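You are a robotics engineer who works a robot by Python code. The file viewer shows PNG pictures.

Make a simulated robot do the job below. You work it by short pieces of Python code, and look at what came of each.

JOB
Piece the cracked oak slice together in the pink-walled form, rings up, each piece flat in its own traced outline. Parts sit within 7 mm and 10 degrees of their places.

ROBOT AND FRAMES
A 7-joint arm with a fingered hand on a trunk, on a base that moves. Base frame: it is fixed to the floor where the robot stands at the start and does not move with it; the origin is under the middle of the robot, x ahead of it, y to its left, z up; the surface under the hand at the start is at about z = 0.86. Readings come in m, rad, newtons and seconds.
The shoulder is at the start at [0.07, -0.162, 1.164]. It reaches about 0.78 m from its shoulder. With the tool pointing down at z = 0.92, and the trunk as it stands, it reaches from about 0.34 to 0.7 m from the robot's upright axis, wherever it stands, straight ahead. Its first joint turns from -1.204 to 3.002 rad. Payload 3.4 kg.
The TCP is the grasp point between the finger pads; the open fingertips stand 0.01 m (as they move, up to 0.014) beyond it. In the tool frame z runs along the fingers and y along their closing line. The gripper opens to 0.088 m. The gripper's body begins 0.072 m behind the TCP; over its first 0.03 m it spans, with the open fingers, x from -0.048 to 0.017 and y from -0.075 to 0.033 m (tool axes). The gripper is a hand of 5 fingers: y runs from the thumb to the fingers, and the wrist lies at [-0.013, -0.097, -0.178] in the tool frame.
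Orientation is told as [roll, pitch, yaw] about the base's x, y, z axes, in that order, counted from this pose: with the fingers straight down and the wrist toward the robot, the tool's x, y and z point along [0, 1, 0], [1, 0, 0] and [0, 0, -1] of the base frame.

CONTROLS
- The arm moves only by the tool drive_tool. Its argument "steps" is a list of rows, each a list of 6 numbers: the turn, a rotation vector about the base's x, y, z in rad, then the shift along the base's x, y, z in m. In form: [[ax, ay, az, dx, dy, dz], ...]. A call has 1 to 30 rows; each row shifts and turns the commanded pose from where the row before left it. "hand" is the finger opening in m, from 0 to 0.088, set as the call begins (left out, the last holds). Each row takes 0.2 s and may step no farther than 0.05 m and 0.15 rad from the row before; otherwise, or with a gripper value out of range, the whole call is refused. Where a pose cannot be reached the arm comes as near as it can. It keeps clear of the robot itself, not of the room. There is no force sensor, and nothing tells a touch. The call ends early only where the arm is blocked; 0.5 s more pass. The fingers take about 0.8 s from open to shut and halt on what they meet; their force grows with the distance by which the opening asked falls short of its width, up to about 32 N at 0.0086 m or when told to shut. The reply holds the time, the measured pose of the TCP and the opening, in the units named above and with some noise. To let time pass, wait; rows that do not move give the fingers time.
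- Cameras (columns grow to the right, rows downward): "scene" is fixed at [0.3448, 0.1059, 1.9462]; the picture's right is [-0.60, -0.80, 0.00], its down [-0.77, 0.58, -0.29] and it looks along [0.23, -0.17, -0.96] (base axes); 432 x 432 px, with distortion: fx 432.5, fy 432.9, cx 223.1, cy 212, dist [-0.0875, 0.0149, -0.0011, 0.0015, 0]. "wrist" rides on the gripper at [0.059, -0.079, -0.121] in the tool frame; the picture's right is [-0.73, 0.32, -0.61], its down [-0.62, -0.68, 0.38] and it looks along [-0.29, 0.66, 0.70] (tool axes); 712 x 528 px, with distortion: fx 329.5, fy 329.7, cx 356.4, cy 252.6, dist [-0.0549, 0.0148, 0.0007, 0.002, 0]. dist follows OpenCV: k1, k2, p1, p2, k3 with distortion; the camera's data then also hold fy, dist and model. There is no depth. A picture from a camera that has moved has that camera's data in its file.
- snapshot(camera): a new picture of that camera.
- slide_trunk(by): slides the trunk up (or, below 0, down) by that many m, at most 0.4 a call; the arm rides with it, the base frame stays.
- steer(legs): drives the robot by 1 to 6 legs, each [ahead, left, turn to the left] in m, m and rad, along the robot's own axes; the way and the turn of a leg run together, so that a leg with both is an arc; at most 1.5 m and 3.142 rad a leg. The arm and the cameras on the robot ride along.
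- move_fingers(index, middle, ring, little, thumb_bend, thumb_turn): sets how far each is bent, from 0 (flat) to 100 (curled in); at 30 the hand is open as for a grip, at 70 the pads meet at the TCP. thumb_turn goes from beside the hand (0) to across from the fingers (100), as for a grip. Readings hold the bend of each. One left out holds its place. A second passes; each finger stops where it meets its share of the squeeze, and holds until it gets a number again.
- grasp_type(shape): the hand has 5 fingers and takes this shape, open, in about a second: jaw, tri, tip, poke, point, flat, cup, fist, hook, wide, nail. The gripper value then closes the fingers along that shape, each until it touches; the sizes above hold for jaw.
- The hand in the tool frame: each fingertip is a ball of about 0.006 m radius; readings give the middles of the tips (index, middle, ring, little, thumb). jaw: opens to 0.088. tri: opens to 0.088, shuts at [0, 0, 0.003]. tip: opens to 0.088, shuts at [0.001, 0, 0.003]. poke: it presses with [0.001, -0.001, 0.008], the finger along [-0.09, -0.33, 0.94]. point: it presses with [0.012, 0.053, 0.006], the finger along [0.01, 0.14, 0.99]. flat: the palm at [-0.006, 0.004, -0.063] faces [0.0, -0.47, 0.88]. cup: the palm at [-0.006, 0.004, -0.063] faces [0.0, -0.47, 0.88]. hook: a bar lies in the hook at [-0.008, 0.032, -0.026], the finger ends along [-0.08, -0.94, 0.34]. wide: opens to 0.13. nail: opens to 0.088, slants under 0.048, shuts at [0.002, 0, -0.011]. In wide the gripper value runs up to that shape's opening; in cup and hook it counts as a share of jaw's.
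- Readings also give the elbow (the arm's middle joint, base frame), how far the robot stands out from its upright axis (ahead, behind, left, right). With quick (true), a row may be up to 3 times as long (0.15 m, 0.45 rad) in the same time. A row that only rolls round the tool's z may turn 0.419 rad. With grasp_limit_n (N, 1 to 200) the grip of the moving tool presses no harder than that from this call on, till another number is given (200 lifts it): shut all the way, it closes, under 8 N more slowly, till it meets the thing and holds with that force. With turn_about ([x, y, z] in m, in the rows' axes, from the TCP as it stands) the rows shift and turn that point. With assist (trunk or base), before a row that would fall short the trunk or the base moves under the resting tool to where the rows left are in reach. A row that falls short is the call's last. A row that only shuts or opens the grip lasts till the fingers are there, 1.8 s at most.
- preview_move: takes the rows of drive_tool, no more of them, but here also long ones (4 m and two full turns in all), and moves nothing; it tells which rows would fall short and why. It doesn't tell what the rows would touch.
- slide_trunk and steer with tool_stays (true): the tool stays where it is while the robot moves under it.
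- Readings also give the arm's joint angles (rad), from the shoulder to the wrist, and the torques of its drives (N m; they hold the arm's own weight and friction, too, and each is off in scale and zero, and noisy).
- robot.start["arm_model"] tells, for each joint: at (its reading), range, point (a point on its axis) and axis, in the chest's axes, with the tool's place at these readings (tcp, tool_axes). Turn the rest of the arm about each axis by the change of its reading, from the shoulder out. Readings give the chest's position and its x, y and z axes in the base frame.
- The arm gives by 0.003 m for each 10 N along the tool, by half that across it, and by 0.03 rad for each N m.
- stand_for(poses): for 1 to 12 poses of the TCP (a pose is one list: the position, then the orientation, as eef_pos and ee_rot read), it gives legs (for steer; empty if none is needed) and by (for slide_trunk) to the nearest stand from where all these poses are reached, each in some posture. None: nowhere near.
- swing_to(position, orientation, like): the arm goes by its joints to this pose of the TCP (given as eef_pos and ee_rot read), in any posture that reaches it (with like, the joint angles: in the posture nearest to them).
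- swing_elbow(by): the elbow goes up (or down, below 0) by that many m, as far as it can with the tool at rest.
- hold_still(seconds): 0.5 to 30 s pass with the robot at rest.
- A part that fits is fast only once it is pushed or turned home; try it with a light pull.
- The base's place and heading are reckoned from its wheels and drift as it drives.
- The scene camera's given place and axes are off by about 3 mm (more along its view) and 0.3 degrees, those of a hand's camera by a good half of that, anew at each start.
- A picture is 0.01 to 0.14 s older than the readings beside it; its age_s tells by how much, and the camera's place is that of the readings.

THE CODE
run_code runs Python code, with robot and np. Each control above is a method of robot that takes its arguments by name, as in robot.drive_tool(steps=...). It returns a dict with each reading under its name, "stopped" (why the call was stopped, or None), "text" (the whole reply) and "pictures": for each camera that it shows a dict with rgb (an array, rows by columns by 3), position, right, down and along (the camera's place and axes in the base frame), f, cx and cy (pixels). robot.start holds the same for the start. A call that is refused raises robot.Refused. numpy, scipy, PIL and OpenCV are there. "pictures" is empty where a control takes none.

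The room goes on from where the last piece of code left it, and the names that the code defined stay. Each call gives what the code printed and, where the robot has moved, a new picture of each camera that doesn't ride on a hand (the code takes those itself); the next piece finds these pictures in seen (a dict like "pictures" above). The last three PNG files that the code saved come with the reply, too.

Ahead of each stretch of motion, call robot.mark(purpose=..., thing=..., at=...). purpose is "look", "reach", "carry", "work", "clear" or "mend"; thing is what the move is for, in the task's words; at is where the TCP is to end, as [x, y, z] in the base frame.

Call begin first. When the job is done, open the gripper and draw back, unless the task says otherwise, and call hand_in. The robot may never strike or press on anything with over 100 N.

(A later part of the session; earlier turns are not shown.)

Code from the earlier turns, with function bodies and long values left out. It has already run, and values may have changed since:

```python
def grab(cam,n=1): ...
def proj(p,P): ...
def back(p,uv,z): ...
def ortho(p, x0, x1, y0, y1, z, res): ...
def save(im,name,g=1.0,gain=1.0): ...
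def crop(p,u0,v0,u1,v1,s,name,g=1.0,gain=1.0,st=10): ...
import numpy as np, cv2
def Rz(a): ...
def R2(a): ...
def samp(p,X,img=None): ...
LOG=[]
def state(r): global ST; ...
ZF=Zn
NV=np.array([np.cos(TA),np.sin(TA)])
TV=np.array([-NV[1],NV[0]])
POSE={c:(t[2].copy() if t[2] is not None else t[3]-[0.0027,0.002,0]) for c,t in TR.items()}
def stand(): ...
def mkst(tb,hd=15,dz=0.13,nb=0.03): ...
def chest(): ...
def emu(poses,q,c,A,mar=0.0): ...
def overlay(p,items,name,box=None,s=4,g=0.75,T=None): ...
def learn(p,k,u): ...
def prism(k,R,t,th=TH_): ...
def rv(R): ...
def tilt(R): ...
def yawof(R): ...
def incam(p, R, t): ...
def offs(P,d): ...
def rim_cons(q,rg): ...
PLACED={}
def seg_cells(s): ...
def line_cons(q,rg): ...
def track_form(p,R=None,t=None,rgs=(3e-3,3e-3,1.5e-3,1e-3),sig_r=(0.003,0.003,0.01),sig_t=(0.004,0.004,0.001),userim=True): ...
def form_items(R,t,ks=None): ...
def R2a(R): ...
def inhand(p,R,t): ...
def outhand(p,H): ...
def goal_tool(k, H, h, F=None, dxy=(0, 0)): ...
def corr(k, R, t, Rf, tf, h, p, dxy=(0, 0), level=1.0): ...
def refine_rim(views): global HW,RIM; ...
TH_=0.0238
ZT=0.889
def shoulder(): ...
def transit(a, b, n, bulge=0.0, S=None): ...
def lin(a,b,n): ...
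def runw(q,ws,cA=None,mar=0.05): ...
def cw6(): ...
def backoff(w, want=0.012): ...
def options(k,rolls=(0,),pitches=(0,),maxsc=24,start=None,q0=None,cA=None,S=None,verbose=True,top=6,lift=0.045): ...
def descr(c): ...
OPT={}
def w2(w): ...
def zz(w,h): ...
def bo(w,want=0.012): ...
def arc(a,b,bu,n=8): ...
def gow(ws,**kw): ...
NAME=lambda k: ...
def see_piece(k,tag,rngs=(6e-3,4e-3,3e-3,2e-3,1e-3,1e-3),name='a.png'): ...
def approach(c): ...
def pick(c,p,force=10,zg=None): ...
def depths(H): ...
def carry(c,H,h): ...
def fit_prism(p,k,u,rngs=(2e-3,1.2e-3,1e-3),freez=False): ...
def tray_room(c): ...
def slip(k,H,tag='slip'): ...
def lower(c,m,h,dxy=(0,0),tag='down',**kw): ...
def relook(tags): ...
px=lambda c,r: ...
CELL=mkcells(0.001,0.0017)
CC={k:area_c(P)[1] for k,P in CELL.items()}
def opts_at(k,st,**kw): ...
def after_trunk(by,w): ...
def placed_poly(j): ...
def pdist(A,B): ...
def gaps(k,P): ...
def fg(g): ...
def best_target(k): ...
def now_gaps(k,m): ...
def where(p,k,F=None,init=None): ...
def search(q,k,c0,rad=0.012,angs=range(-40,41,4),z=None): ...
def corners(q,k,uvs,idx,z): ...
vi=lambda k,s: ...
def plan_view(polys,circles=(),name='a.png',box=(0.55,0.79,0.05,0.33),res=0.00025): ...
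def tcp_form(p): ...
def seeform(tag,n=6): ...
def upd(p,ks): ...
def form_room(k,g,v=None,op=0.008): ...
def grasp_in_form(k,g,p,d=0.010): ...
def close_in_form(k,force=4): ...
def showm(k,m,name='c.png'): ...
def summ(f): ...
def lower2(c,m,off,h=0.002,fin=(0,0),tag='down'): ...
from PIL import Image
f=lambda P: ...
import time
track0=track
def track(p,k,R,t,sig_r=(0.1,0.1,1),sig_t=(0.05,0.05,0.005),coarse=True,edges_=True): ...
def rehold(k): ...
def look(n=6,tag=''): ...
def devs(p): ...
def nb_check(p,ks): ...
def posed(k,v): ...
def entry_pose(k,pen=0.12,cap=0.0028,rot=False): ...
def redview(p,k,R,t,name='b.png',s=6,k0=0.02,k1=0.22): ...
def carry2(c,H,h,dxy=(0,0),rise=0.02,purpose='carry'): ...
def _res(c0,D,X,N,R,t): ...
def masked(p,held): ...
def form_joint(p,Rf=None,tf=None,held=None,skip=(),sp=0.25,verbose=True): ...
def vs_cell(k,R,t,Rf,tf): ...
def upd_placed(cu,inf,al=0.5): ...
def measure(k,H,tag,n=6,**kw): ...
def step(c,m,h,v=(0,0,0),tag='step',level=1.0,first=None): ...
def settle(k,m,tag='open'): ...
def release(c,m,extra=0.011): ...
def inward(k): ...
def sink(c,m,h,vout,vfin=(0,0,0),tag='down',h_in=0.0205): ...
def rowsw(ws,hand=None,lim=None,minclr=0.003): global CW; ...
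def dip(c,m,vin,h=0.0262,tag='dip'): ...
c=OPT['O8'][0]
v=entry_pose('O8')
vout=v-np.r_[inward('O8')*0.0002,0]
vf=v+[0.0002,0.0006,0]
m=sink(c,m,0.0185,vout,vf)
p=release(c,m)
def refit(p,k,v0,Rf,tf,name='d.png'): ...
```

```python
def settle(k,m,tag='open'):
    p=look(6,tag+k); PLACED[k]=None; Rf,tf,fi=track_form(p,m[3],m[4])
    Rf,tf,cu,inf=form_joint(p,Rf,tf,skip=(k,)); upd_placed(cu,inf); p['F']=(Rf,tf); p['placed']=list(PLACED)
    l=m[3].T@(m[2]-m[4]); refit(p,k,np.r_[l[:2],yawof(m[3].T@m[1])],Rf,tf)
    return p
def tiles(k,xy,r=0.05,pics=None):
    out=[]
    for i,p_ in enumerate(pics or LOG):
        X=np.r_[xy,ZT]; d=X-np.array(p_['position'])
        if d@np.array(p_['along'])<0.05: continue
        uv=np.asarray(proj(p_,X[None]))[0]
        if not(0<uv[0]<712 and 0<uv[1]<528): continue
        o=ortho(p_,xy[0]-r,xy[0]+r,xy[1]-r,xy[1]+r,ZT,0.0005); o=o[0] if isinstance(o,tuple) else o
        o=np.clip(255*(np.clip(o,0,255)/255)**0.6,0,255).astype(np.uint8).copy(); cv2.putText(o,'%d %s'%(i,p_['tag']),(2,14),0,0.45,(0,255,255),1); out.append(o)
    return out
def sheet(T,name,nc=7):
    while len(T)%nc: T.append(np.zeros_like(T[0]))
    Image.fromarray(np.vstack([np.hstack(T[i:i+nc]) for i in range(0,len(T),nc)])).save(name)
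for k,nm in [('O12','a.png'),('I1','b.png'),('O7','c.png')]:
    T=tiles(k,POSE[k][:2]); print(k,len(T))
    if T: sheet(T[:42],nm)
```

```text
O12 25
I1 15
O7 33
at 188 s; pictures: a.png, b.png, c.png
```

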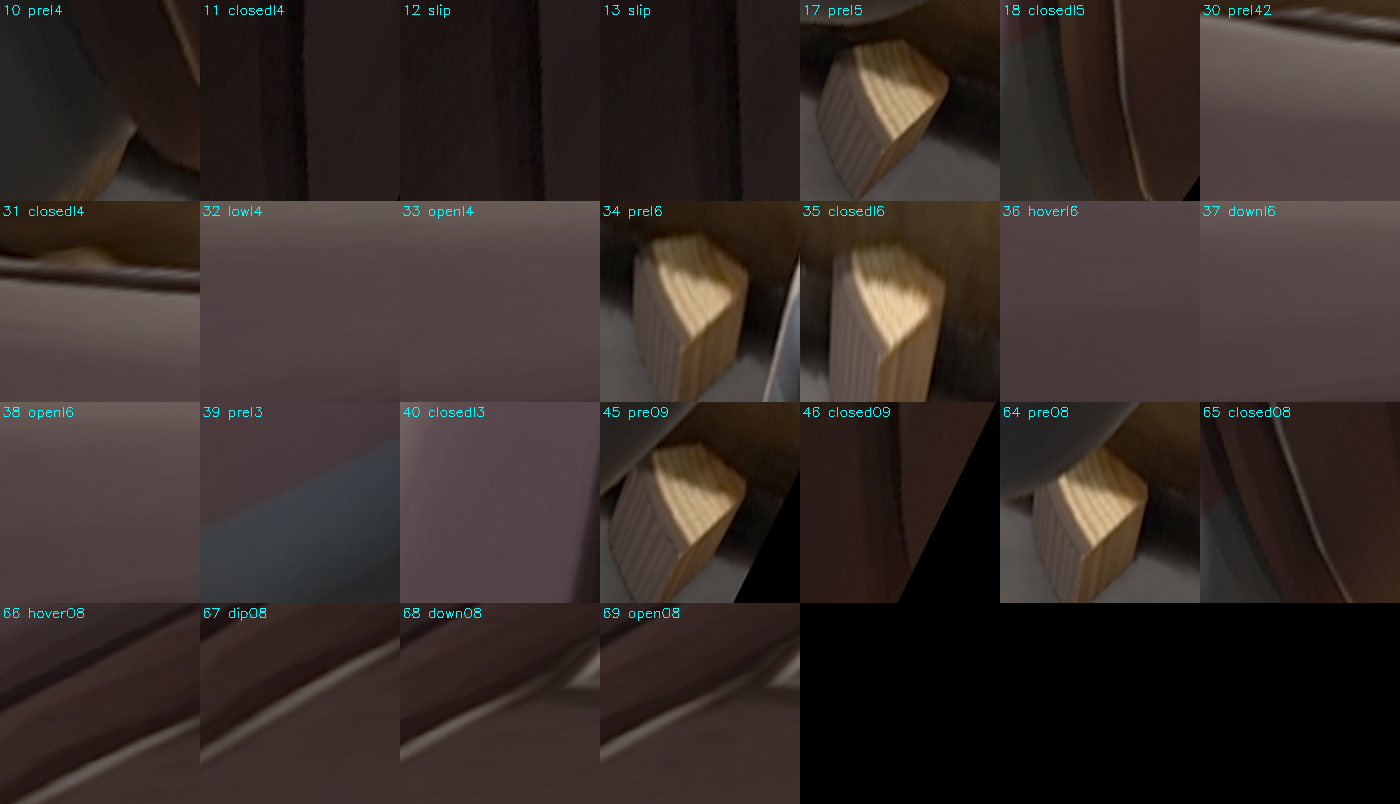

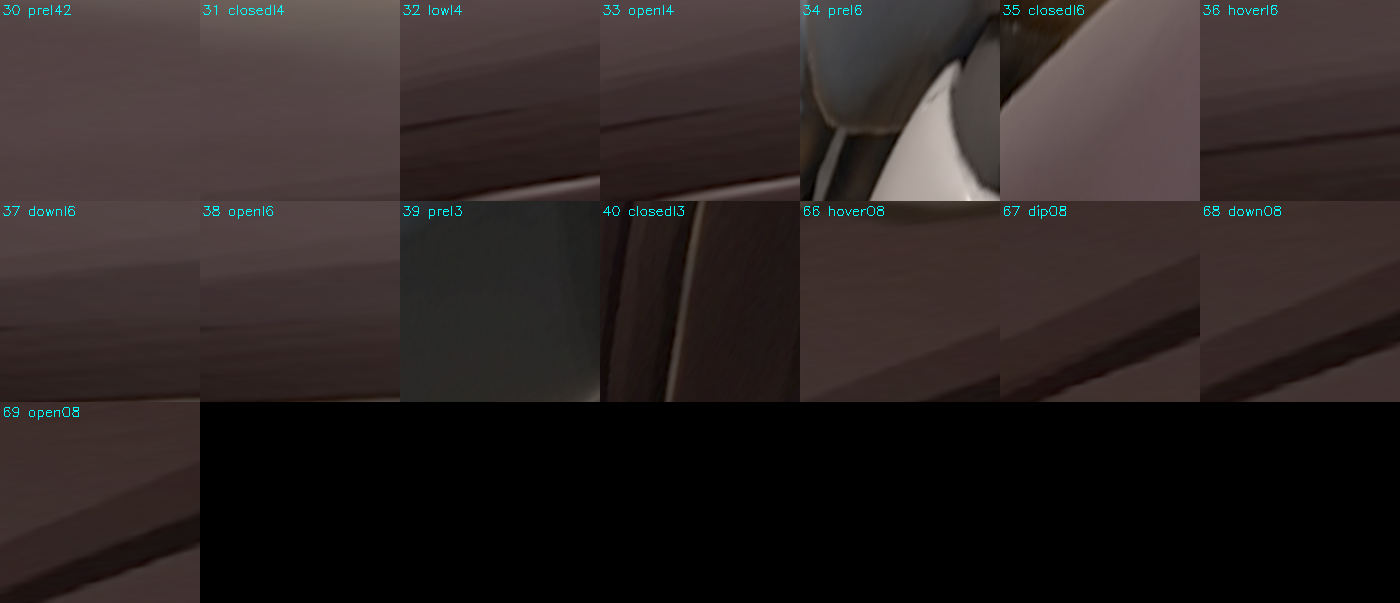

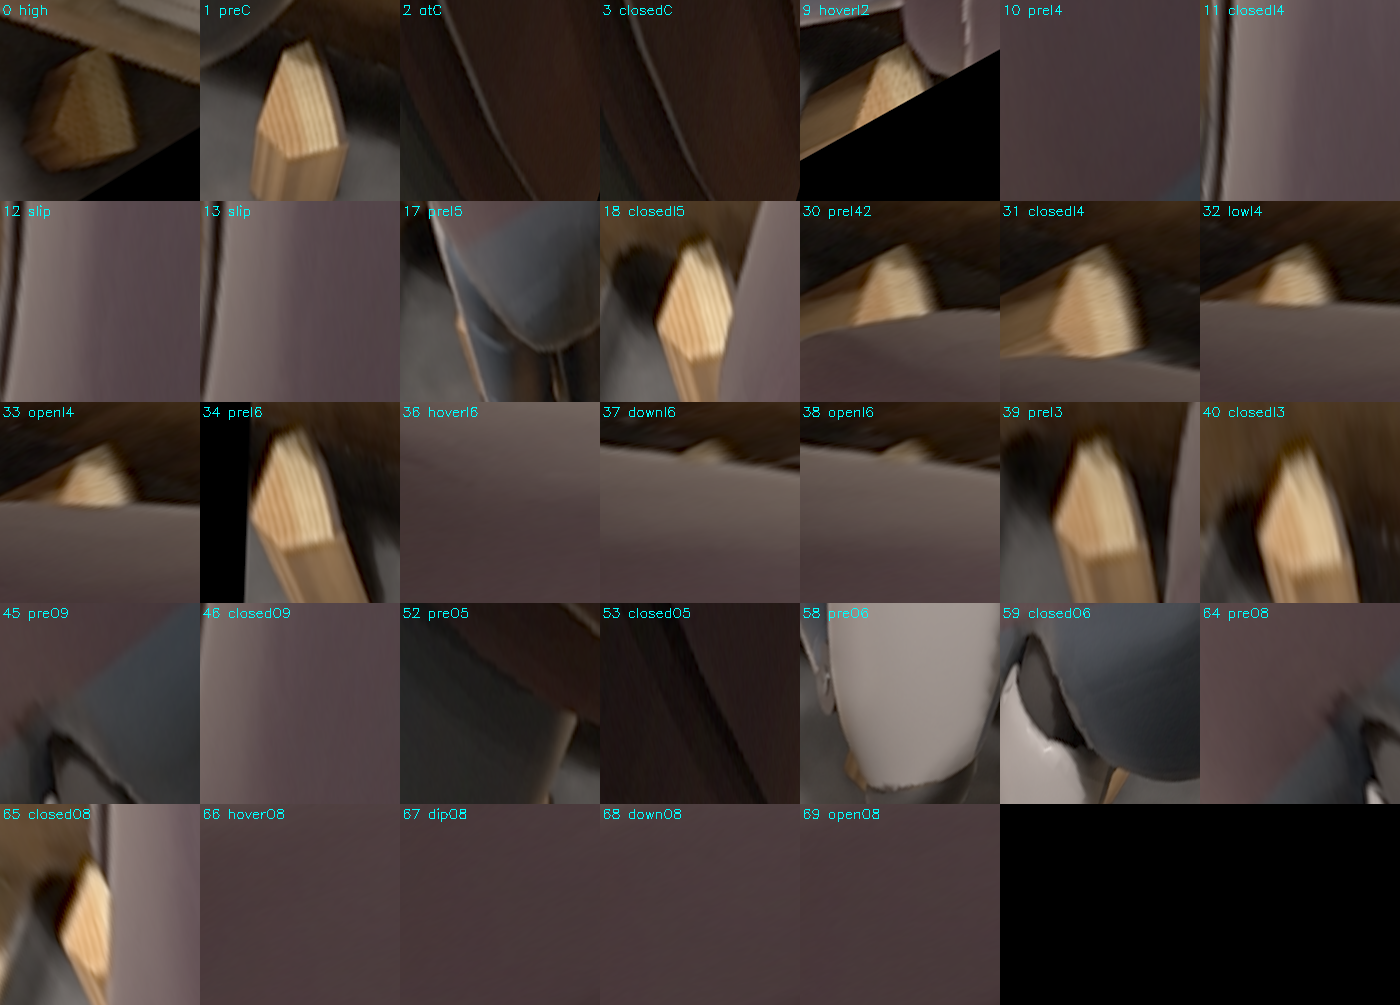

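```python
def top_view(p_,xy,r=0.06,res=0.00025,z=None,polys=(),g=0.6):
    o=ortho(p_,xy[0]-r,xy[0]+r,xy[1]-r,xy[1]+r,ZT if z is None else z,res); o=o[0] if isinstance(o,tuple) else o
    o=np.clip(255*(np.clip(o,0,255)/255)**g,0,255).astype(np.uint8).copy()
    for P in polys: cv2.polylines(o,[(np.c_[(xy[1]+r-P[:,1])/res,(xy[0]+r-P[:,0])/res]*8).astype(np.int32)],True,(0,255,0),1,cv2.LINE_AA,3)
    return o
def place_(k,v): return (CELL[k]-CC[k])@R2(v[2]).T+v[:2]
# O12: corners read in picture 45's tile
xy=POSE['O12'][:2]; T2W=lambda u,v_:np.array([xy[0]+0.05-v_*0.0005,xy[1]+0.05-u*0.0005])
pts=np.array([T2W(44,50),T2W(100,42),T2W(144,88),T2W(88,144)])
best=[]
for th in np.radians(np.arange(0,360,3)):
    v=np.r_[pts.mean(0),th]
    for it in range(5):
        P=place_('O12',v); j=np.argmin(np.linalg.norm(P[None]-pts[:,None],axis=2),1); v[:2]+=(pts-P[j]).mean(0)
    best.append((np.linalg.norm(pts-place_('O12',v)[j],axis=1).mean(),v))
best.sort(key=lambda b:b[0]); print([(round(b[0]*1e3,1),b[1][:2].round(3),round(np.degrees(b[1][2]))) for b in best[:6]])
v12=best[0][1]
s=grab('scene',10)
T=[top_view(LOG[i],v12[:2],polys=[place_('O12',v12)]) for i in (17,34,45)]+[top_view(LOG[i],POSE['O7'][:2],polys=[place_('O7',POSE['O7'])]) for i in (1,34)]+[top_view(s,POSE['I1'][:2])]
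sheet(T,'a.png',3); print((CELL['I1']-CC['I1']).round(4)); print((CELL['O12']-CC['O12']).round(4))
save(LOG[34]['rgb'],'b.png',g=0.55); crop(LOG[34],200,0,712,330,2.5,'b.png',g=0.5,st=20)
```

```text
[(np.float64(3.0), array([ 0.697, -0.334]), 81), (np.float64(3.3), array([ 0.698, -0.334]), 78), (np.float64(3.4), array([ 0.697, -0.334]), 84), (np.float64(4.1), array([ 0.698, -0.331]), 354), (np.float64(4.2), array([ 0.7  , -0.334]), 75), (np.float64(4.2), array([ 0.697, -0.334]), 87)]
[[ 0.019  -0.022 ]
 [ 0.0228  0.0159]
 [-0.0033  0.0302]
 [-0.0288  0.005 ]
 [-0.0105 -0.0248]
 [ 0.0137 -0.0277]]
[[-0.0014  0.0328]
 [-0.0286 -0.0039]
 [-0.0278 -0.0097]
 [-0.0013 -0.0242]
 [ 0.0296 -0.0133]
 [ 0.0263 -0.0048]
 [ 0.0125  0.0175]]
at 188 s; pictures: a.png, b.png
```

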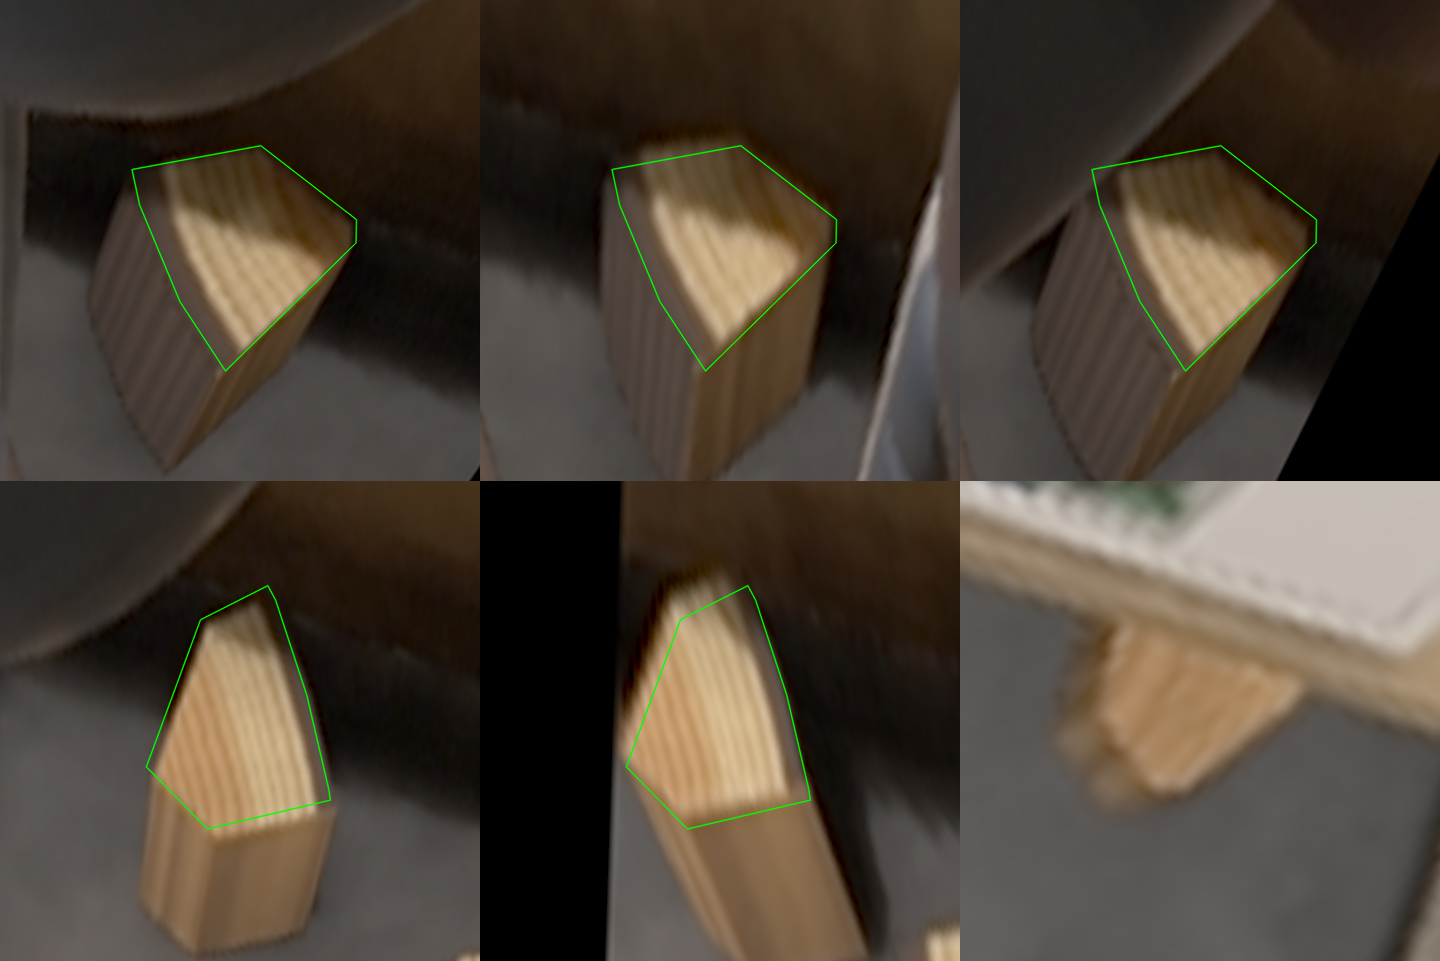

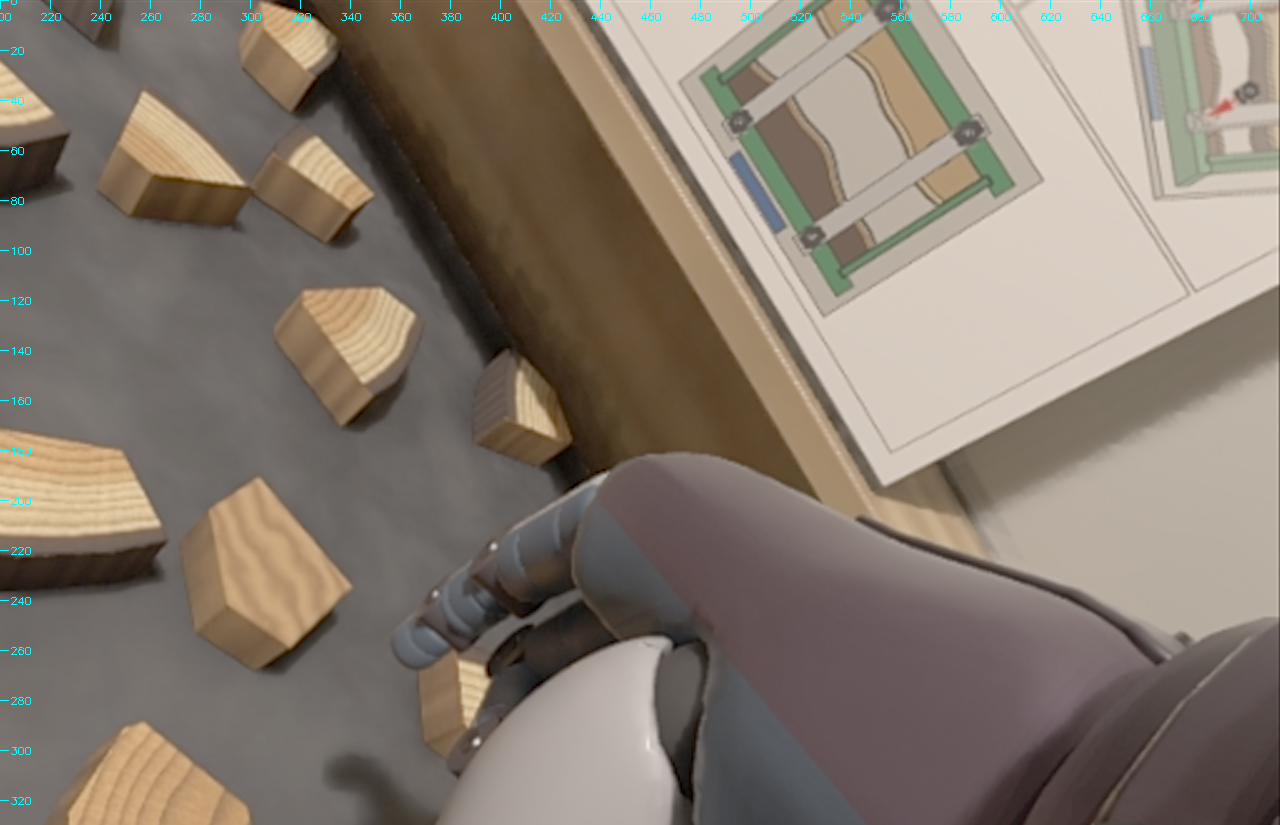

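```python
POSE['O12']=np.array([0.698,-0.334,np.radians(80)]); POSE['I1']=np.array([0.646,-0.435,np.radians(-135)])
p_=LOG[34]
for z in (0.865,0.872,0.878):
    print(z,[round(float(np.asarray(back(p_,np.array([uv],float),z))[0][:2]@NV),3) for uv in [(345,45),(370,85),(395,123),(345,37),(370,76),(395,115)]])
crop(p_,320,0,520,200,5,'a.png',g=0.4,st=10)
crop(LOG[58],380,330,600,528,5,'b.png',g=0.4,st=10)
print({k:(round(float(POSE[k][:2]@NV),3),round(float(POSE[k][:2]@TV),3),round(float((place_(k,POSE[k])@NV).max()),3)) for k in POSE if k not in PLACED}, NV,TV)
print([(i,LOG[i]['tag']) for i in range(len(LOG))])
```

```text
0.865 [0.814, 0.817, 0.824, 0.827, 0.831, 0.836]
0.872 [0.801, 0.804, 0.81, 0.813, 0.818, 0.822]
0.878 [0.789, 0.792, 0.799, 0.801, 0.806, 0.81]
{'O7': (0.752, 0.139, 0.786), 'O11': (0.707, 0.05, 0.734), 'O4': (0.626, 0.051, 0.655), 'O3': (0.676, -0.039, 0.717), 'O10': (0.549, 0.063, 0.578), 'O1': (0.633, -0.203, 0.663), 'O2': (0.383, 0.147, 0.404), 'I2': (0.566, -0.12, 0.597), 'I1': (0.753, -0.197, 0.782), 'O12': (0.769, -0.085, 0.793)} [ 0.9438 -0.3305] [0.3305 0.9438]
[(0, 'high'), (1, 'preC'), (2, 'atC'), (3, 'closedC'), (4, 'hoverC'), (5, 'downC'), (6, 'openC'), (7, 'preI2'), (8, 'closedI2'), (9, 'hoverI2'), (10, 'preI4'), (11, 'closedI4'), (12, 'slip'), (13, 'slip'), (14, 'hoverI4'), (15, 'downI4'), (16, 'openI4'), (17, 'preI5'), (18, 'closedI5'), (19, 'hoverI5'), (20, 'downI5'), (21, 'after'), (22, 'reI5'), (23, 'closedI5'), (24, 'lowI5'), (25, 'openI5'), (26, 'preC2'), (27, 'closedC'), (28, 'lowC'), (29, 'openC'), (30, 'preI42'), (31, 'closedI4'), (32, 'lowI4'), (33, 'openI4'), (34, 'preI6'), (35, 'closedI6'), (36, 'hoverI6'), (37, 'downI6'), (38, 'openI6'), (39, 'preI3'), (40, 'closedI3'), (41, 'hoverI3'), (42, 'downI3'), (43, 'downI3'), (44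, 'openI3'), (45, 'preO9'), (46, 'closedO9'), (47, 'hoverO9'), (48, 'stepO9'), (49, 'stepO9'), (50, 'stepO9'), (51, 'openO9'), (52, 'preO5'), (53, 'closedO5'), (54, 'hoverO5'), (55, 'stepO5'), (56, 'downO5'), (57, 'openO5'), (58, 'preO6'), (59, 'closedO6'), (60, 'hoverO6'), (61, 'dipO6'), (62, 'downO6'), (63, 'openO6'), (64, 'preO8'), (65, 'closedO8'), (66, 'hoverO8'), (67, 'dipO8'), (68, 'downO8'), (69, 'openO8')]
at 188 s; pictures: a.png, b.png
```

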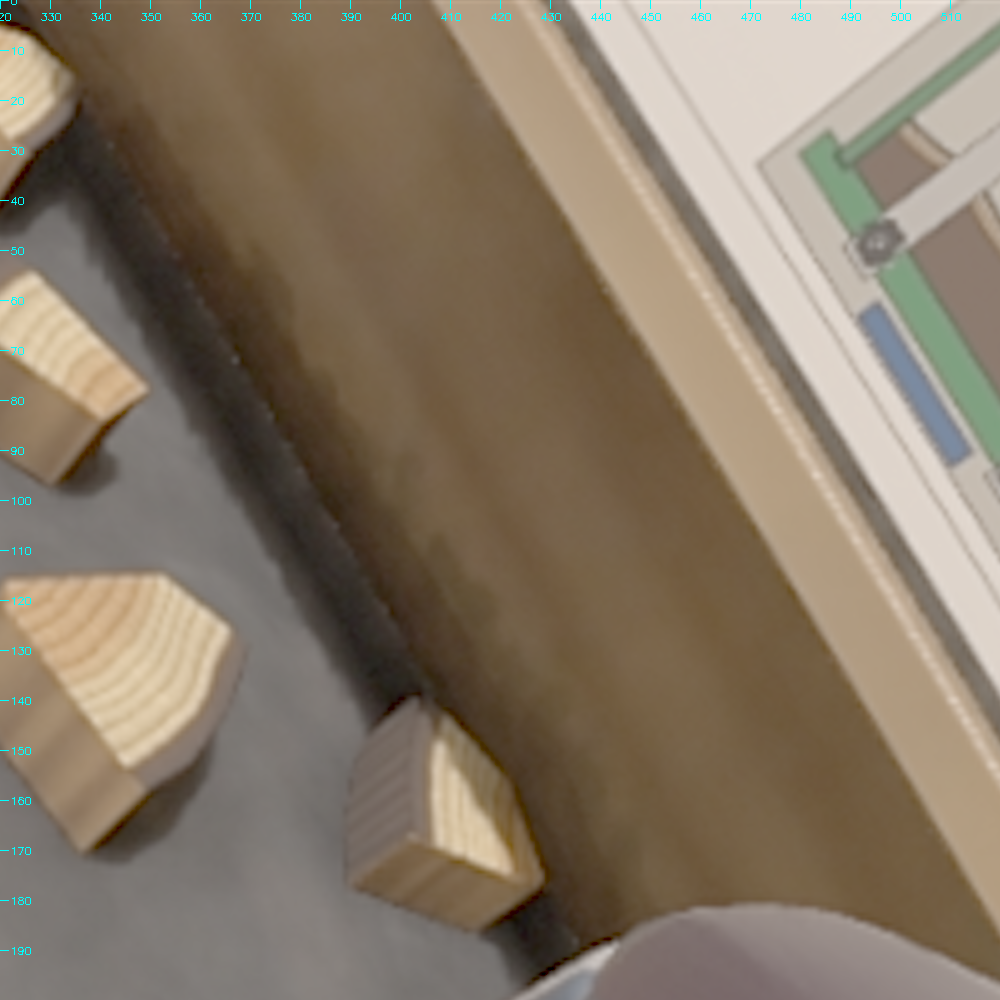

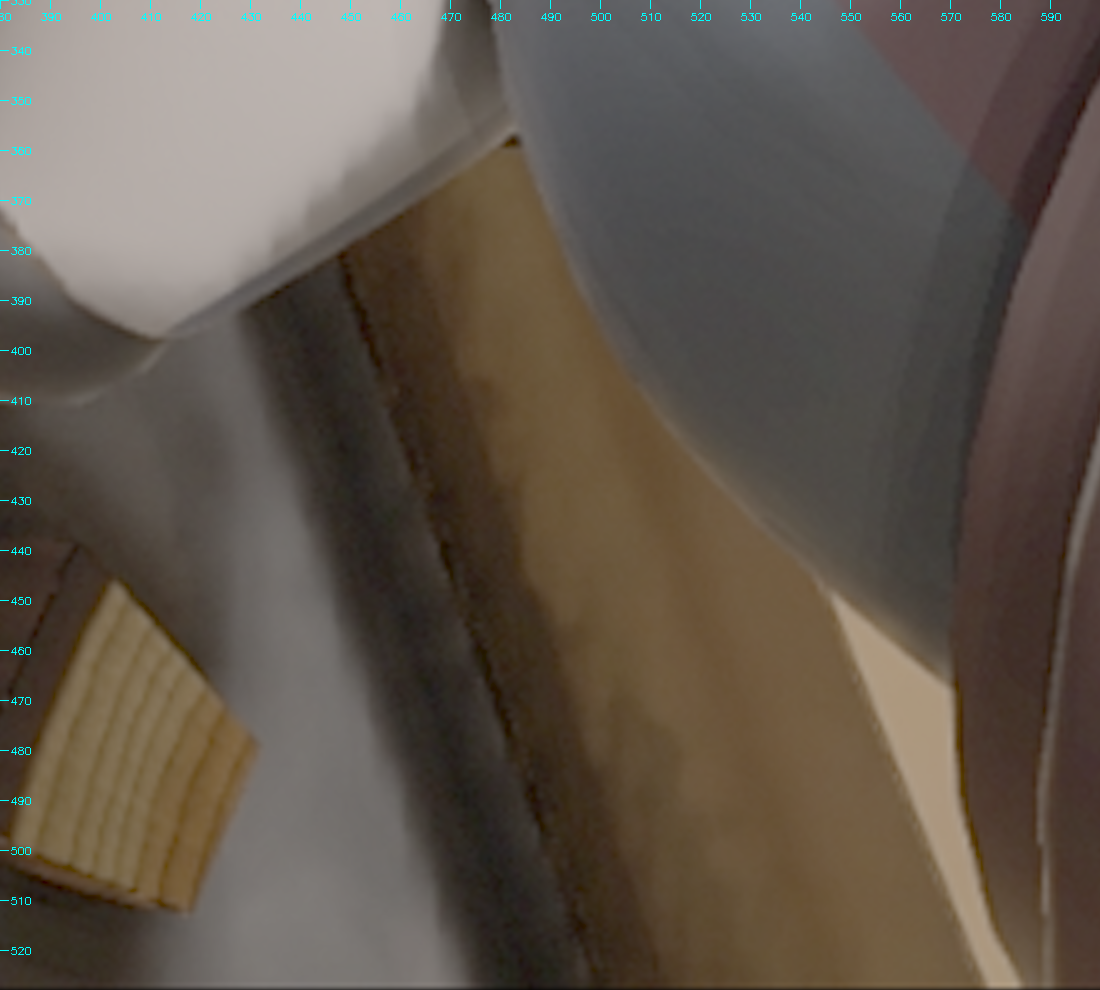

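```python
B=lambda p_,uv,z:np.asarray(back(p_,np.array([uv],float),z))[0][:2]
for z in (0.865,0.869,0.873,0.877,0.881):
    print(z,[round(float(B(LOG[34],uv,z)@NV),4) for uv in [(342,28),(367,72),(387,104),(398,122)]],[round(float(B(LOG[58],uv,z)@NV),4) for uv in [(448,381),(468,440),(488,496)]],'shadow',[round(float(B(LOG[58],uv,z)@NV),4) for uv in [(428,394),(460,480)]],[round(float(B(LOG[34],uv,z)@NV),4) for uv in [(345,60),(380,118)]])
crop(s,300,40,432,180,7,'a.png',g=0.7,st=10)
crop(s,300,180,432,300,7,'b.png',g=0.7,st=10)
```

```text
0.865 [0.8334, 0.8297, 0.8323, 0.8332] [0.8191, 0.8175, 0.8175] shadow [0.7841, 0.7872] [0.7916, 0.7935]
0.869 [0.8255, 0.8218, 0.8244, 0.8253] [0.814, 0.8124, 0.8124] shadow [0.7796, 0.7827] [0.7844, 0.7863]
0.873 [0.8175, 0.814, 0.8165, 0.8174] [0.8089, 0.8073, 0.8073] shadow [0.7751, 0.7781] [0.7773, 0.7791]
0.877 [0.8096, 0.8062, 0.8086, 0.8095] [0.8038, 0.8022, 0.8022] shadow [0.7706, 0.7736] [0.7701, 0.7719]
0.881 [0.8017, 0.7983, 0.8008, 0.8016] [0.7987, 0.7971, 0.7971] shadow [0.7661, 0.7691] [0.763, 0.7647]
at 188 s; pictures: a.png, b.png
```

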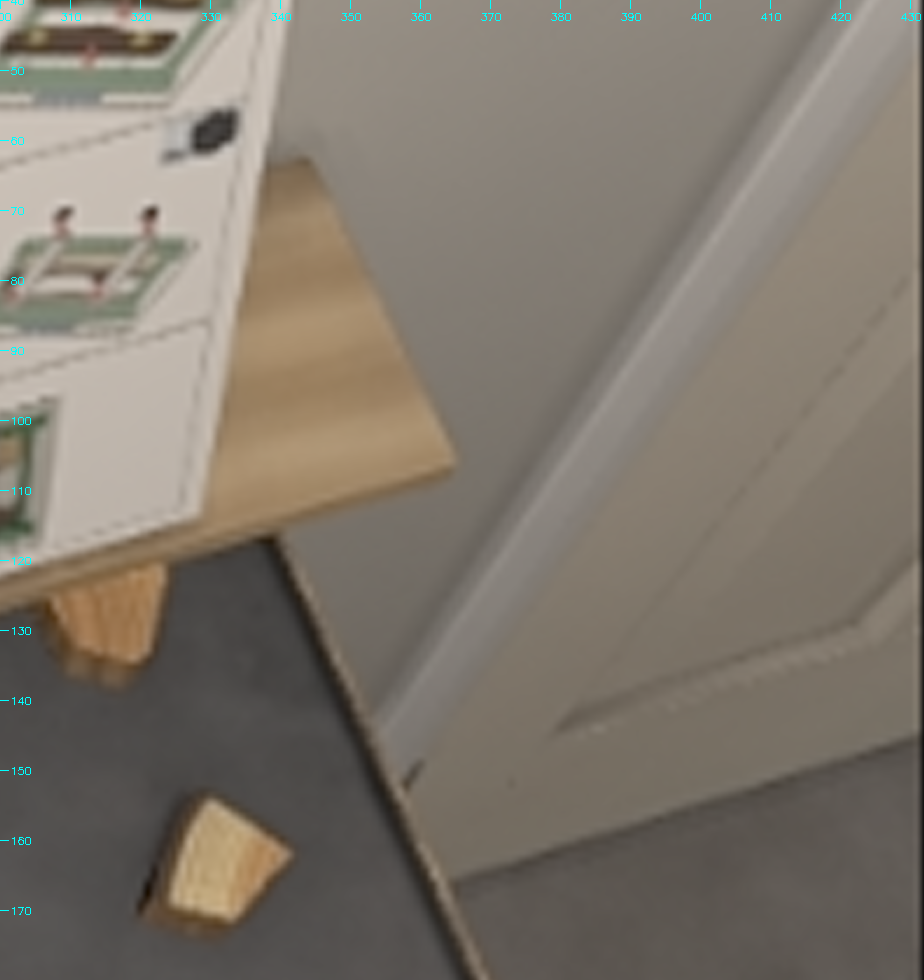

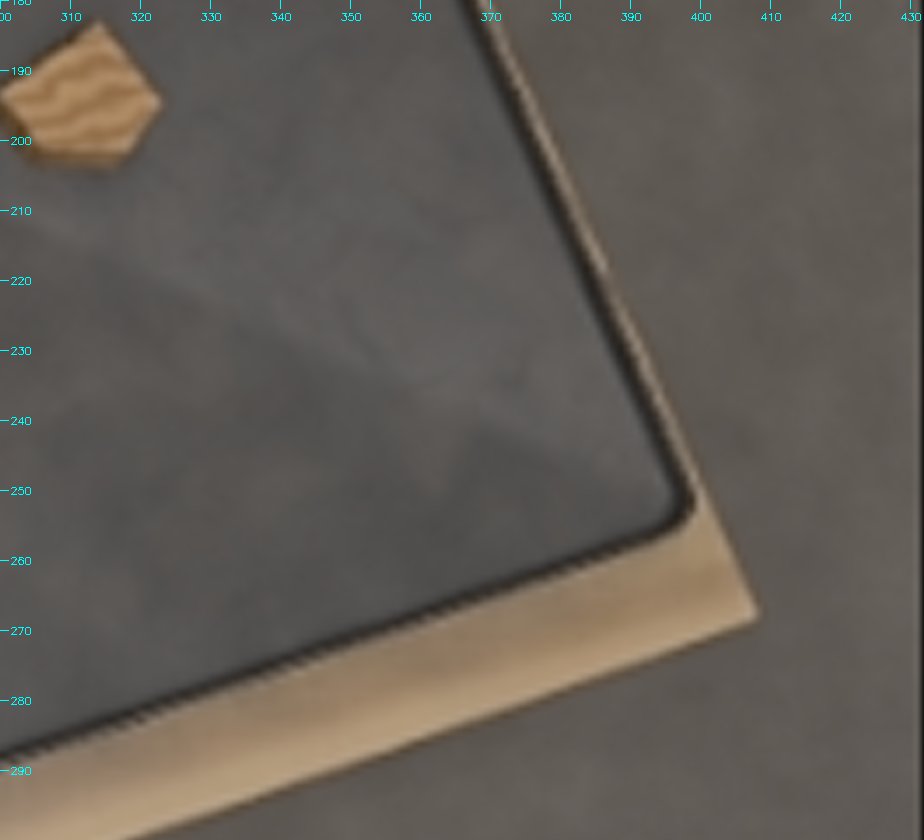

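```python
print('shelf',B(s,(344.3,62.5),1.013)@NV,B(s,(364.8,106),1.013)@NV,B(s,(364.8,106),1.013)@TV,'tray corner',B(s,(398,252),0.873)@NV,B(s,(398,252),0.873)@TV,'table corner',B(s,(408,267.5),0.86)@NV,B(s,(408,267.5),0.86)@TV)
# rim cross-sections: profile across the tray's left rim / front rim in several views
def prof(p_,z,axis,lo,hi,at,w=0.03):
    a=np.arange(lo,hi,0.00025); b=at+np.linspace(-w/2,w/2,15)
    U,V_=(TV,NV) if axis=='t' else (NV,TV)
    X=np.concatenate([a[:,None,None]*U+b[None,:,None]*V_,np.full((len(a),15,1),z)],-1)
    v,ins=samp(p_,X); return v.mean(1)
rows_=[]
for z in (0.865,0.870,0.875,0.880):
    for i in (58,59,64): rows_.append(np.repeat(prof(LOG[i],z,'t',0.18,0.26,0.60)[None],24,0))
    rows_.append(np.full((6,rows_[-1].shape[1],3),255.))
A=np.vstack(rows_); rows_=[]
for z in (0.865,0.870,0.875,0.880):
    for i in (52,53,45): rows_.append(np.repeat(prof(LOG[i],z,'n',0.31,0.39,0.06)[None],24,0))
    rows_.append(np.full((6,rows_[-1].shape[1],3),255.))
Bm=np.vstack(rows_); n_=min(A.shape[1],Bm.shape[1])
im=np.vstack([A[:,:n_],Bm[:,:n_]]); im=(255*(np.clip(im,0,255)/255)**0.5).astype(np.uint8); im=cv2.resize(im,None,fx=4,fy=1.5,interpolation=cv2.INTER_LINEAR)
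for j in range(0,81,10): cv2.putText(im,str(j),(j*16,12),0,0.5,(0,255,255),1); cv2.line(im,(j*16,0),(j*16,20),(0,255,255),1)
Image.fromarray(im).save('a.png')
```

```text
shelf 0.8414605848424872 0.7095043835770658 -0.2855079263655523 tray corner 0.35868065092964213 -0.27638109093492774 table corner 0.3141720334898963 -0.2908923315332389
at 188 s; pictures: a.png
```

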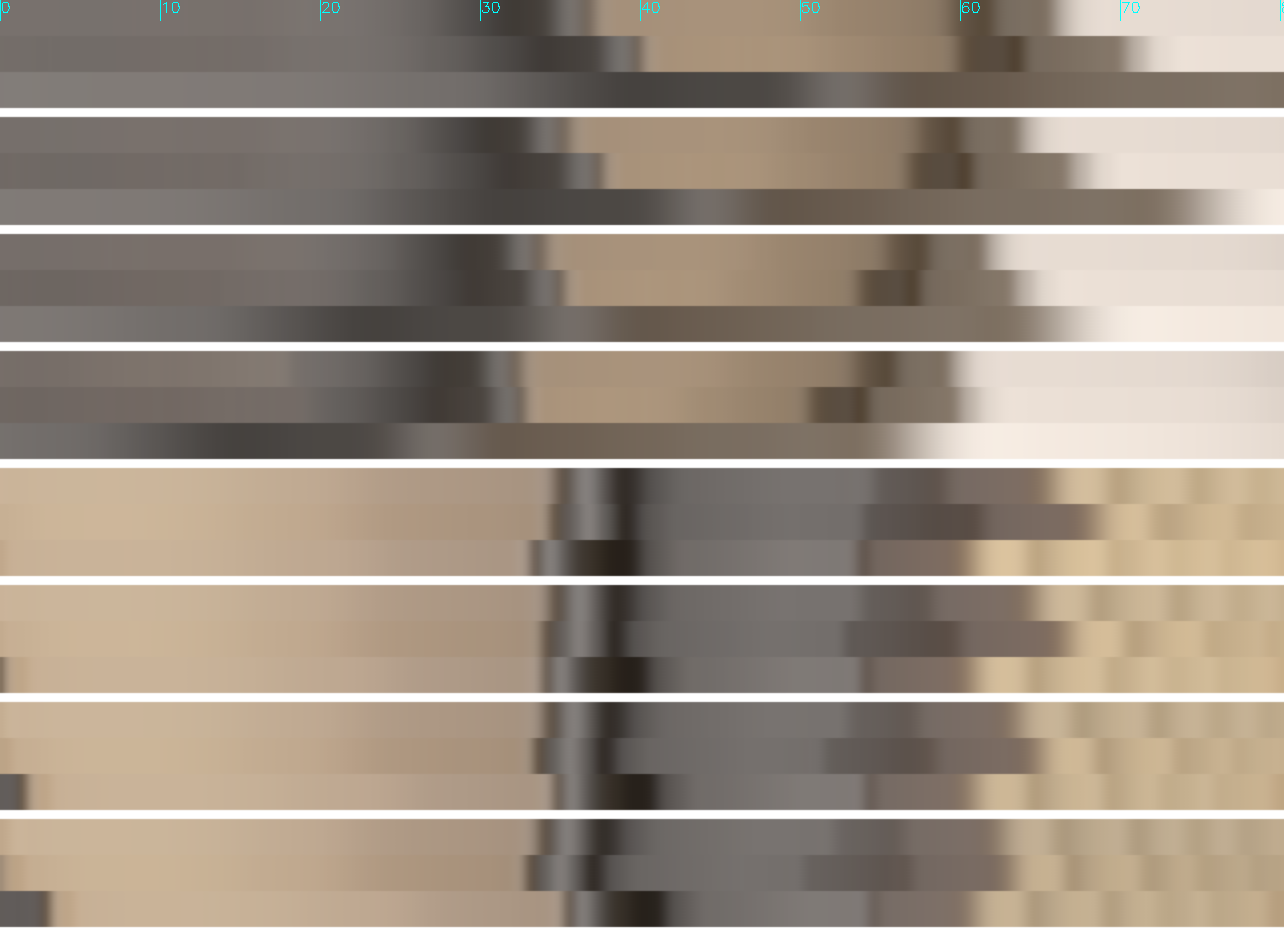

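```python
summ(mkst); summ(opts_at); summ(stand); summ(runw); summ(emu); summ(transit); summ(backoff); summ(after_trunk)
print(stand()); print({k:v for k,v in ST.items() if k not in('pictures','text')})
```

```text
## mkst nb NV * tb TV * + ->b, b; 0 [] b 1 [] np .radians|self hd call1 dz tup4 return_value
## opts_at home st call1 unpack_sequence ->h, q; st2c st call1 unpack_sequence ->c_, A_; options k tup1 np .r_ h 0 tup2 [] q, c_ A_ tup2 c_, A_ SH @ + None 2 binary_slice False ('start', 'q0', 'cA', 'S', 'verbose') con5 kw dict_merge call1 return_value
## stand ST 'robot x, y, heading' [] unpack_sequence ->x, y; ->h, x; y, h ST 'chest position' [] 2 [] 1.164 - tup4 return_value
## runw cA copy to_bool to L1 ; chest call0 unpack_sequence ->c, A; np .zeros|self len q call1 call1 ->err; np .full|self len q call1 9.0 call2 ->cl; np .full|self len q call1 9.0 call2 ->mm; np .zeros|self len q call1 call1 ->trav; np .full|self len q call1 9.0 call2 ->ez; ws get_iter to L3 ->w; RtoolB w None None sli2 3 tup2 [] w None None sli2 4 tup2 [] w None None sli2 5 tup2 [] call3 ->R; ik w None None sli2 None 3 sli2 tup2 [] c - A @ A .T R @ q 4 mar call5 unpack_sequence ->qn, e; ->P, trav; np .linalg .norm|self qn, q - 1 ('axis',) call2 += ->trav, qn; ->q; np .maximum|self err, e call2 ->err; np .minimum|self cl shelf_clear w None None sli2 None 3 sli2 tup2 [] R call2 call2 ->cl; np .minimum|self mm np .minimum|self q QR None None sli2 0 tup2 [] - QR None None sli2 1 tup2 [] q - call2 .min|self 1 call1 call2 ->mm; np .minimum|self ez, P None None sli2 3 2 tup3 [] c 2 [] + call2 ->ez; to L2 end_for ; q, err cl, mm trav, ez tup6 return_value
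## emu dense poses call1 unpack_sequence ->P, Rs; ->I; np .array|self q call1 None [] ->q; lis0 ->Qs; lis0 ->E; zip P, Rs call2 get_iter to L2 unpack_sequence ->p, R; ik p, c - A @ None [] A .T R @ None [] q 5 mar call5 unpack_sequence ->q, e; ->_, Qs; .append|self q 0 [] call1 ; E .append|self e 0 [] call1 ; to L1 end_for ; np .array|self Qs call1 np .array|self E call1 I tup3 return_value
## transit S to L1 shoulder call0 to L2 S ->S; lis0 ->out; np .linalg .norm|self a None None sli2 None 2 sli2 tup2 [] S - 1 ('axis',) call2 np .linalg .norm|self b None None sli2 None 2 sli2 tup2 [] S - 1 ('axis',) call2 ->rb, ra; np .arctan2|self a None None sli2 1 tup2 [] S 1 [] - a None None sli2 0 tup2 [] S 0 [] - call2 np .arctan2|self b None None sli2 1 tup2 [] S 1 [] - b None None sli2 0 tup2 [] S 0 [] - call2 ->tb, ta; np .arange|self 1 n 1 + call2 n / get_iter to L4 ->s; a, b a - s * + ->w, ra; rb, ra - s * + ->r, ta; tb, ta - s * + ->t, S; r None None sli2 None tup2 [] np .c_ np .cos|self t call1 np .sin|self t call1 tup2 [] * + ->arc; w None None sli2 None 2 sli2 tup2 copy copy [] arc, w None None sli2 None 2 sli2 tup2 [] - np .reshape|self bulge (-1, 1) call2 * += swap swap ->[]; out .append|self w call1 ; to L3 end_for ; out return_value
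## backoff w .copy|self call0 ->w; range 30 call1 get_iter to L3 ->i; shelf_clear w None None sli2 None 3 sli2 tup2 [] RtoolB w None None sli2 3 tup2 [] w None None sli2 4 tup2 [] w None None sli2 5 tup2 [] call3 call2 want < ->bad; bad .any|self call0 to_bool to L2 ; w return_value w, bad None 2 sli2 tup2 copy copy [] 0.004 NV * -= swap swap ->[]; to L1 end_for ; w return_value
## after_trunk chest call0 unpack_sequence ->c_, A_; np .array|self ST 'joint angles' [] call1 None [] ->q; runw q lin cw6 call0 None [] w None [] 3 call3 call2 0 [] ->q; np .linspace|self 0 1 6 call3 1 None binary_slice get_iter to L2 ->s; runw q, w None [] lis1 c_ 0 0 by, s * lis3 + A_ tup2 call3 0 [] ->q; to L1 end_for ; q 0 [] c_ 0 0 by lis3 + A_ tup2 tup2 return_value
(0.1211, 0.2558, 0.254, 0.059800000000000075)
{'stopped': None, 'time': 187.6, 'eef_pos': [0.5929, 0.2375, 0.9178], 'ee_rot': [-0.026, 0.022, -0.355], 'finger_gap': 0.0487, 'shape': 'tip', 'bend': [48.0, 93.0, 96.0, 97.0, 48.0, 100.0], 'fingertips': [[-0.0008, 0.03, 0.0042], [-0.0075, -0.0024, -0.0393], [-0.0209, -0.0051, -0.0481], [-0.0308, -0.0067, -0.0531], [0.0001, -0.0304, 0.0033]], 'joint angles': [1.817, 0.469, -2.389, 2.101, 0.904, -1.316, 2.445], 'joint torques': [11.32, -0.96, 3.83, -0.79, -0.32, -0.2, 0.12], 'elbow': [0.5328, 0.0679, 1.2699], "joints allow a turn about the tool's z of": [1.222, -1.396], 'trunk travel left (down, up)': [-0.71, 0.23], 'robot x, y, heading': [0.1211, 0.2558, 0.254], 'stands out': [0.498, 0.261, 0.261, 0.358], 'chest position': [0.1203, 0.2548, 1.2238], 'chest axes': [[0.9674, 0.2532, -0.0009], [-0.2532, 0.9674, 0.0014], [0.0012, -0.0011, 1.0]]}
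at 188 s; pictures: none, as the robot has not moved
```

```python
SUR={}
def best_at(k,st,**kw):
    try: o=opts_at(k,st,**kw)
    except Exception as e: return None
    o=[c_ for c_ in o if c_['ok']]
    return o[0] if o else None
def sh(c_): return '%4.0f>%4.0f d%2.0f s%2.0f %s %2.0f'%(np.degrees(c_['wa'][3]),np.degrees(c_['wb'][3]),c_['dev'],c_['s']*1e3,'FdW'[c_['drop']],c_['cost']) if c_ else ' '*22
t0=time.time(); ks=['O4','O10','O2','O1','O3']
print(' '*16,'   |   '.join('%-18s'%k for k in ks))
for tb in (0.12,0.2,0.28,0.36,0.45):
    for hd in (-15,0,15):
        for dz in (0.06,0.12):
            st=mkst(tb,hd,dz); r=[best_at(k,st,maxsc=18) for k in ks]; SUR[(tb,hd,dz)]=r
            print('%.2f %4d %.2f  '%(tb,hd,dz),' | '.join(sh(c_) for c_ in r))
print(time.time()-t0)
```

```text
O4                   |   O10                  |   O2                   |   O1                   |   O3                
0.12  -15 0.06                          |                        |                        |                        |                       
0.12  -15 0.12                          |                        |                        |                        |                       
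0.12    0 0.06                          |                        |                        |                        |                       
0.12    0 0.12                          |                        |                        |                        |                       
0.12   15 0.06                          |                        |                        |   13>  -6 d 3 s 9 W 25 |                       
0.12   15 0.12     19> -78 d 4 s-8 W 26 |                        |                        |                        |                       
0.20  -15 0.06                          |                        |                        |                        |                       
0.20  -15 0.12                          |                        |                        |                        |                       
0.20    0 0.06     16> -81 d 1 s-6 W 22 |                        |                        |   13>  -6 d 3 s 9 W 25 |                       
0.20    0 0.12     16> -81 d 1 s-6 W 22 |                        |                        |    7> -12 d 9 s 6 W 32 |                       
0.20   15 0.06     16> -81 d 1 s-6 W 22 |                        |                        |                        |                       
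0.20   15 0.12     16> -81 d 1 s-6 W 23 |                        |                        |                        |                       
0.28  -15 0.06     16> -81 d 1 s-6 W 22 |  -90>  90 d 2 s-0 W 19 |                        |                        |                       
0.28  -15 0.12     16> -81 d 1 s-6 W 23 |                        |                        |                        |                       
0.28    0 0.06     16> -81 d 1 s-6 W 23 |                        |                        |                        |                       
0.28    0 0.12     16> -81 d 1 s-6 W 23 |                        |                        |                        |                       
0.28   15 0.06     22> -75 d 7 s-9 W 31 |                        |                        |                        |                       
0.28   15 0.12      7> -90 d 9 s-2 W 28 |   99> -81 d11 s-0 W 31 |                        |  -62> -81 d12 s-0 F 22 |                       
0.36  -15 0.06     16> -81 d 1 s-6 W 23 |  -90>  90 d 2 s-0 W 19 |                        |                        |                       
0.36  -15 0.12     16> -81 d 1 s-6 W 24 |                        |   11>   6 d 9 s 8 W 27 |                        |                       
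0.36    0 0.06     16> -81 d 1 s-6 W 24 |                        |                        |                        |                       
0.36    0 0.12     16> -81 d 1 s-6 W 24 |  -90>  90 d 2 s-0 W 19 |   11>   6 d 9 s 8 W 30 |                        |                       
0.36   15 0.06                          |  -81>  99 d11 s-0 W 27 |                        |                        |                       
0.36   15 0.12                          |  -90>  90 d 2 s-0 W 18 |                        |                        |                       
0.45  -15 0.06     16> -81 d 1 s-6 W 24 |  -90>  90 d 2 s-0 W 18 |   11>   6 d 9 s 8 W 25 |                        |                       
0.45  -15 0.12     10> -87 d 6 s-3 W 28 |  -90>  90 d 2 s-0 W 18 |    2>  -3 d15 s-0 W 25 |                        |                       
0.45    0 0.06     16> -81 d 1 s-6 W 24 |  -78> 102 d14 s-0 W 29 |   11>   6 d 9 s 8 W 25 |                        |                       
0.45    0 0.12     16> -81 d 1 s-6 W 25 |  -90>  90 d 2 s-0 W 17 |    2>  -3 d15 s-0 W 30 |                        |                       
0.45   15 0.06                          |  -90>  90 d 2 s-0 W 18 |   11>   6 d 9 s 8 W 32 |                        |                       
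0.45   15 0.12                          |  -90>  90 d 2 s-0 W 14 |    2>  -3 d15 s-0 W 29 |                        |                       
50.433589458465576
at 188 s; pictures: none, as the robot has not moved
```

```python
def chain(ks,by,show=2,kws={}):
    c_,A_=chest(); cA=(c_+[0,0,by],A_); q=np.array(ST['joint angles']); s0=cw6()+[0,0,by,0,0,0]; tot=0
    for k in ks:
        o=options(k,start=s0,q0=q,cA=cA,verbose=False,**kws.get(k,{})); ok=[x for x in o if x['ok']]
        for x in (ok or o)[:show]: descr(x)
        if not ok: return
        q=ok[0]['q2']; s0=ok[0]['wb'].copy(); s0[2]+=0.018*(ok[0]['drop']>0)
for by in (0.06,0.08):
    for ks in (['O4','O1','O10'],['O10','O4','O1'],['O4','O10','O1']):
        print(by,ks); chain(ks,by,1)
```

```text
0.06 ['O4', 'O1', 'O10']
O4  ok  pick   -2 place  -99 ro   0 pi   0 bu 1 dev 18 sc 21 s  2 w 48 drop 2 clr  28 mar 0.05 trav  9.2 err   1   0 cost 39.1 ['I3', 'W']
O1  ok  pick  -62 place  -81 ro   0 pi   0 bu 0 dev 11 sc 11 s  0 w 44 drop 0 clr  24 mar 0.05 trav  9.9 err   1   0 cost 23.3 ['O12', 'O2']
O10 ok  pick   99 place  -81 ro   0 pi   0 bu 1 dev 10 sc 10 s  0 w 47 drop 2 clr  11 mar 0.05 trav 16.4 err   0   1 cost 33.8 ['I6', 'W']
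0.06 ['O10', 'O4', 'O1']
O10 ok  pick   99 place  -81 ro   0 pi   0 bu 1 dev 10 sc 10 s  0 w 47 drop 2 clr  47 mar 0.05 trav 15.2 err   0   1 cost 33.0 ['I6', 'W']
O4  ok  pick   -2 place  -99 ro   0 pi   0 bu 1 dev 18 sc 21 s  2 w 48 drop 2 clr  12 mar 0.05 trav 10.4 err   1   0 cost 40.0 ['I3', 'W']
O1  ok  pick  -62 place  -81 ro   0 pi   0 bu 0 dev 11 sc 11 s  0 w 44 drop 0 clr  24 mar 0.05 trav  9.9 err   1   0 cost 23.3 ['O12', 'O2']
0.06 ['O4', 'O10', 'O1']
O4  ok  pick   -2 place  -99 ro   0 pi   0 bu 1 dev 18 sc 21 s  2 w 48 drop 2 clr  28 mar 0.05 trav  9.2 err   1   0 cost 39.1 ['I3', 'W']
O10 ok  pick   99 place  -81 ro   0 pi   0 bu 1 dev 10 sc 10 s  0 w 47 drop 2 clr  45 mar 0.05 trav 16.3 err   0   1 cost 33.7 ['I6', 'W']
O1  BAD pick  -62 place  -81 ro   0 pi   0 bu 1 dev 11 sc 11 s  0 w 44 drop 0 clr -52 mar 0.05 trav  8.4 err   1   0 cost 123.5 ['O12', 'O2']
0.08 ['O4', 'O1', 'O10']
O4  ok  pick   -2 place  -99 ro   0 pi   0 bu 1 dev 18 sc 21 s  2 w 48 drop 2 clr  28 mar 0.05 trav  9.9 err   1   1 cost 39.7 ['I3', 'W']
O1  ok  pick  -56 place  -75 ro   0 pi   0 bu 0 dev 17 sc 17 s  0 w 44 drop 0 clr  24 mar 0.05 trav 11.4 err   1   1 cost 30.4 ['O12', 'O2']
O10 ok  pick   99 place  -81 ro   0 pi   0 bu 1 dev 10 sc 10 s  0 w 47 drop 2 clr  11 mar 0.05 trav 16.7 err   0   1 cost 34.0 ['I6', 'W']
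0.08 ['O10', 'O4', 'O1']
O10 ok  pick   99 place  -81 ro   0 pi   0 bu 1 dev 10 sc 10 s  0 w 47 drop 2 clr  47 mar 0.05 trav 15.7 err   0   1 cost 33.3 ['I6', 'W']
O4  ok  pick   -2 place  -99 ro   0 pi   0 bu 1 dev 18 sc 21 s  2 w 48 drop 2 clr  12 mar 0.05 trav 11.2 err   1   1 cost 40.6 ['I3', 'W']
O1  ok  pick  -56 place  -75 ro   0 pi   0 bu 0 dev 17 sc 17 s  0 w 44 drop 0 clr  24 mar 0.05 trav 11.4 err   1   1 cost 30.4 ['O12', 'O2']
0.08 ['O4', 'O10', 'O1']
O4  ok  pick   -2 place  -99 ro   0 pi   0 bu 1 dev 18 sc 21 s  2 w 48 drop 2 clr  28 mar 0.05 trav  9.9 err   1   1 cost 39.7 ['I3', 'W']
O10 ok  pick   99 place  -81 ro   0 pi   0 bu 1 dev 10 sc 10 s  0 w 47 drop 2 clr  45 mar 0.05 trav 17.0 err   0   1 cost 34.2 ['I6', 'W']
O1  ok  pick  -56 place  -75 ro   0 pi   0 bu 0 dev 17 sc 17 s  0 w 44 drop 0 clr  24 mar 0.05 trav 12.4 err   1   1 cost 31.1 ['O12', 'O2']
at 188 s; pictures: none, as the robot has not moved
```

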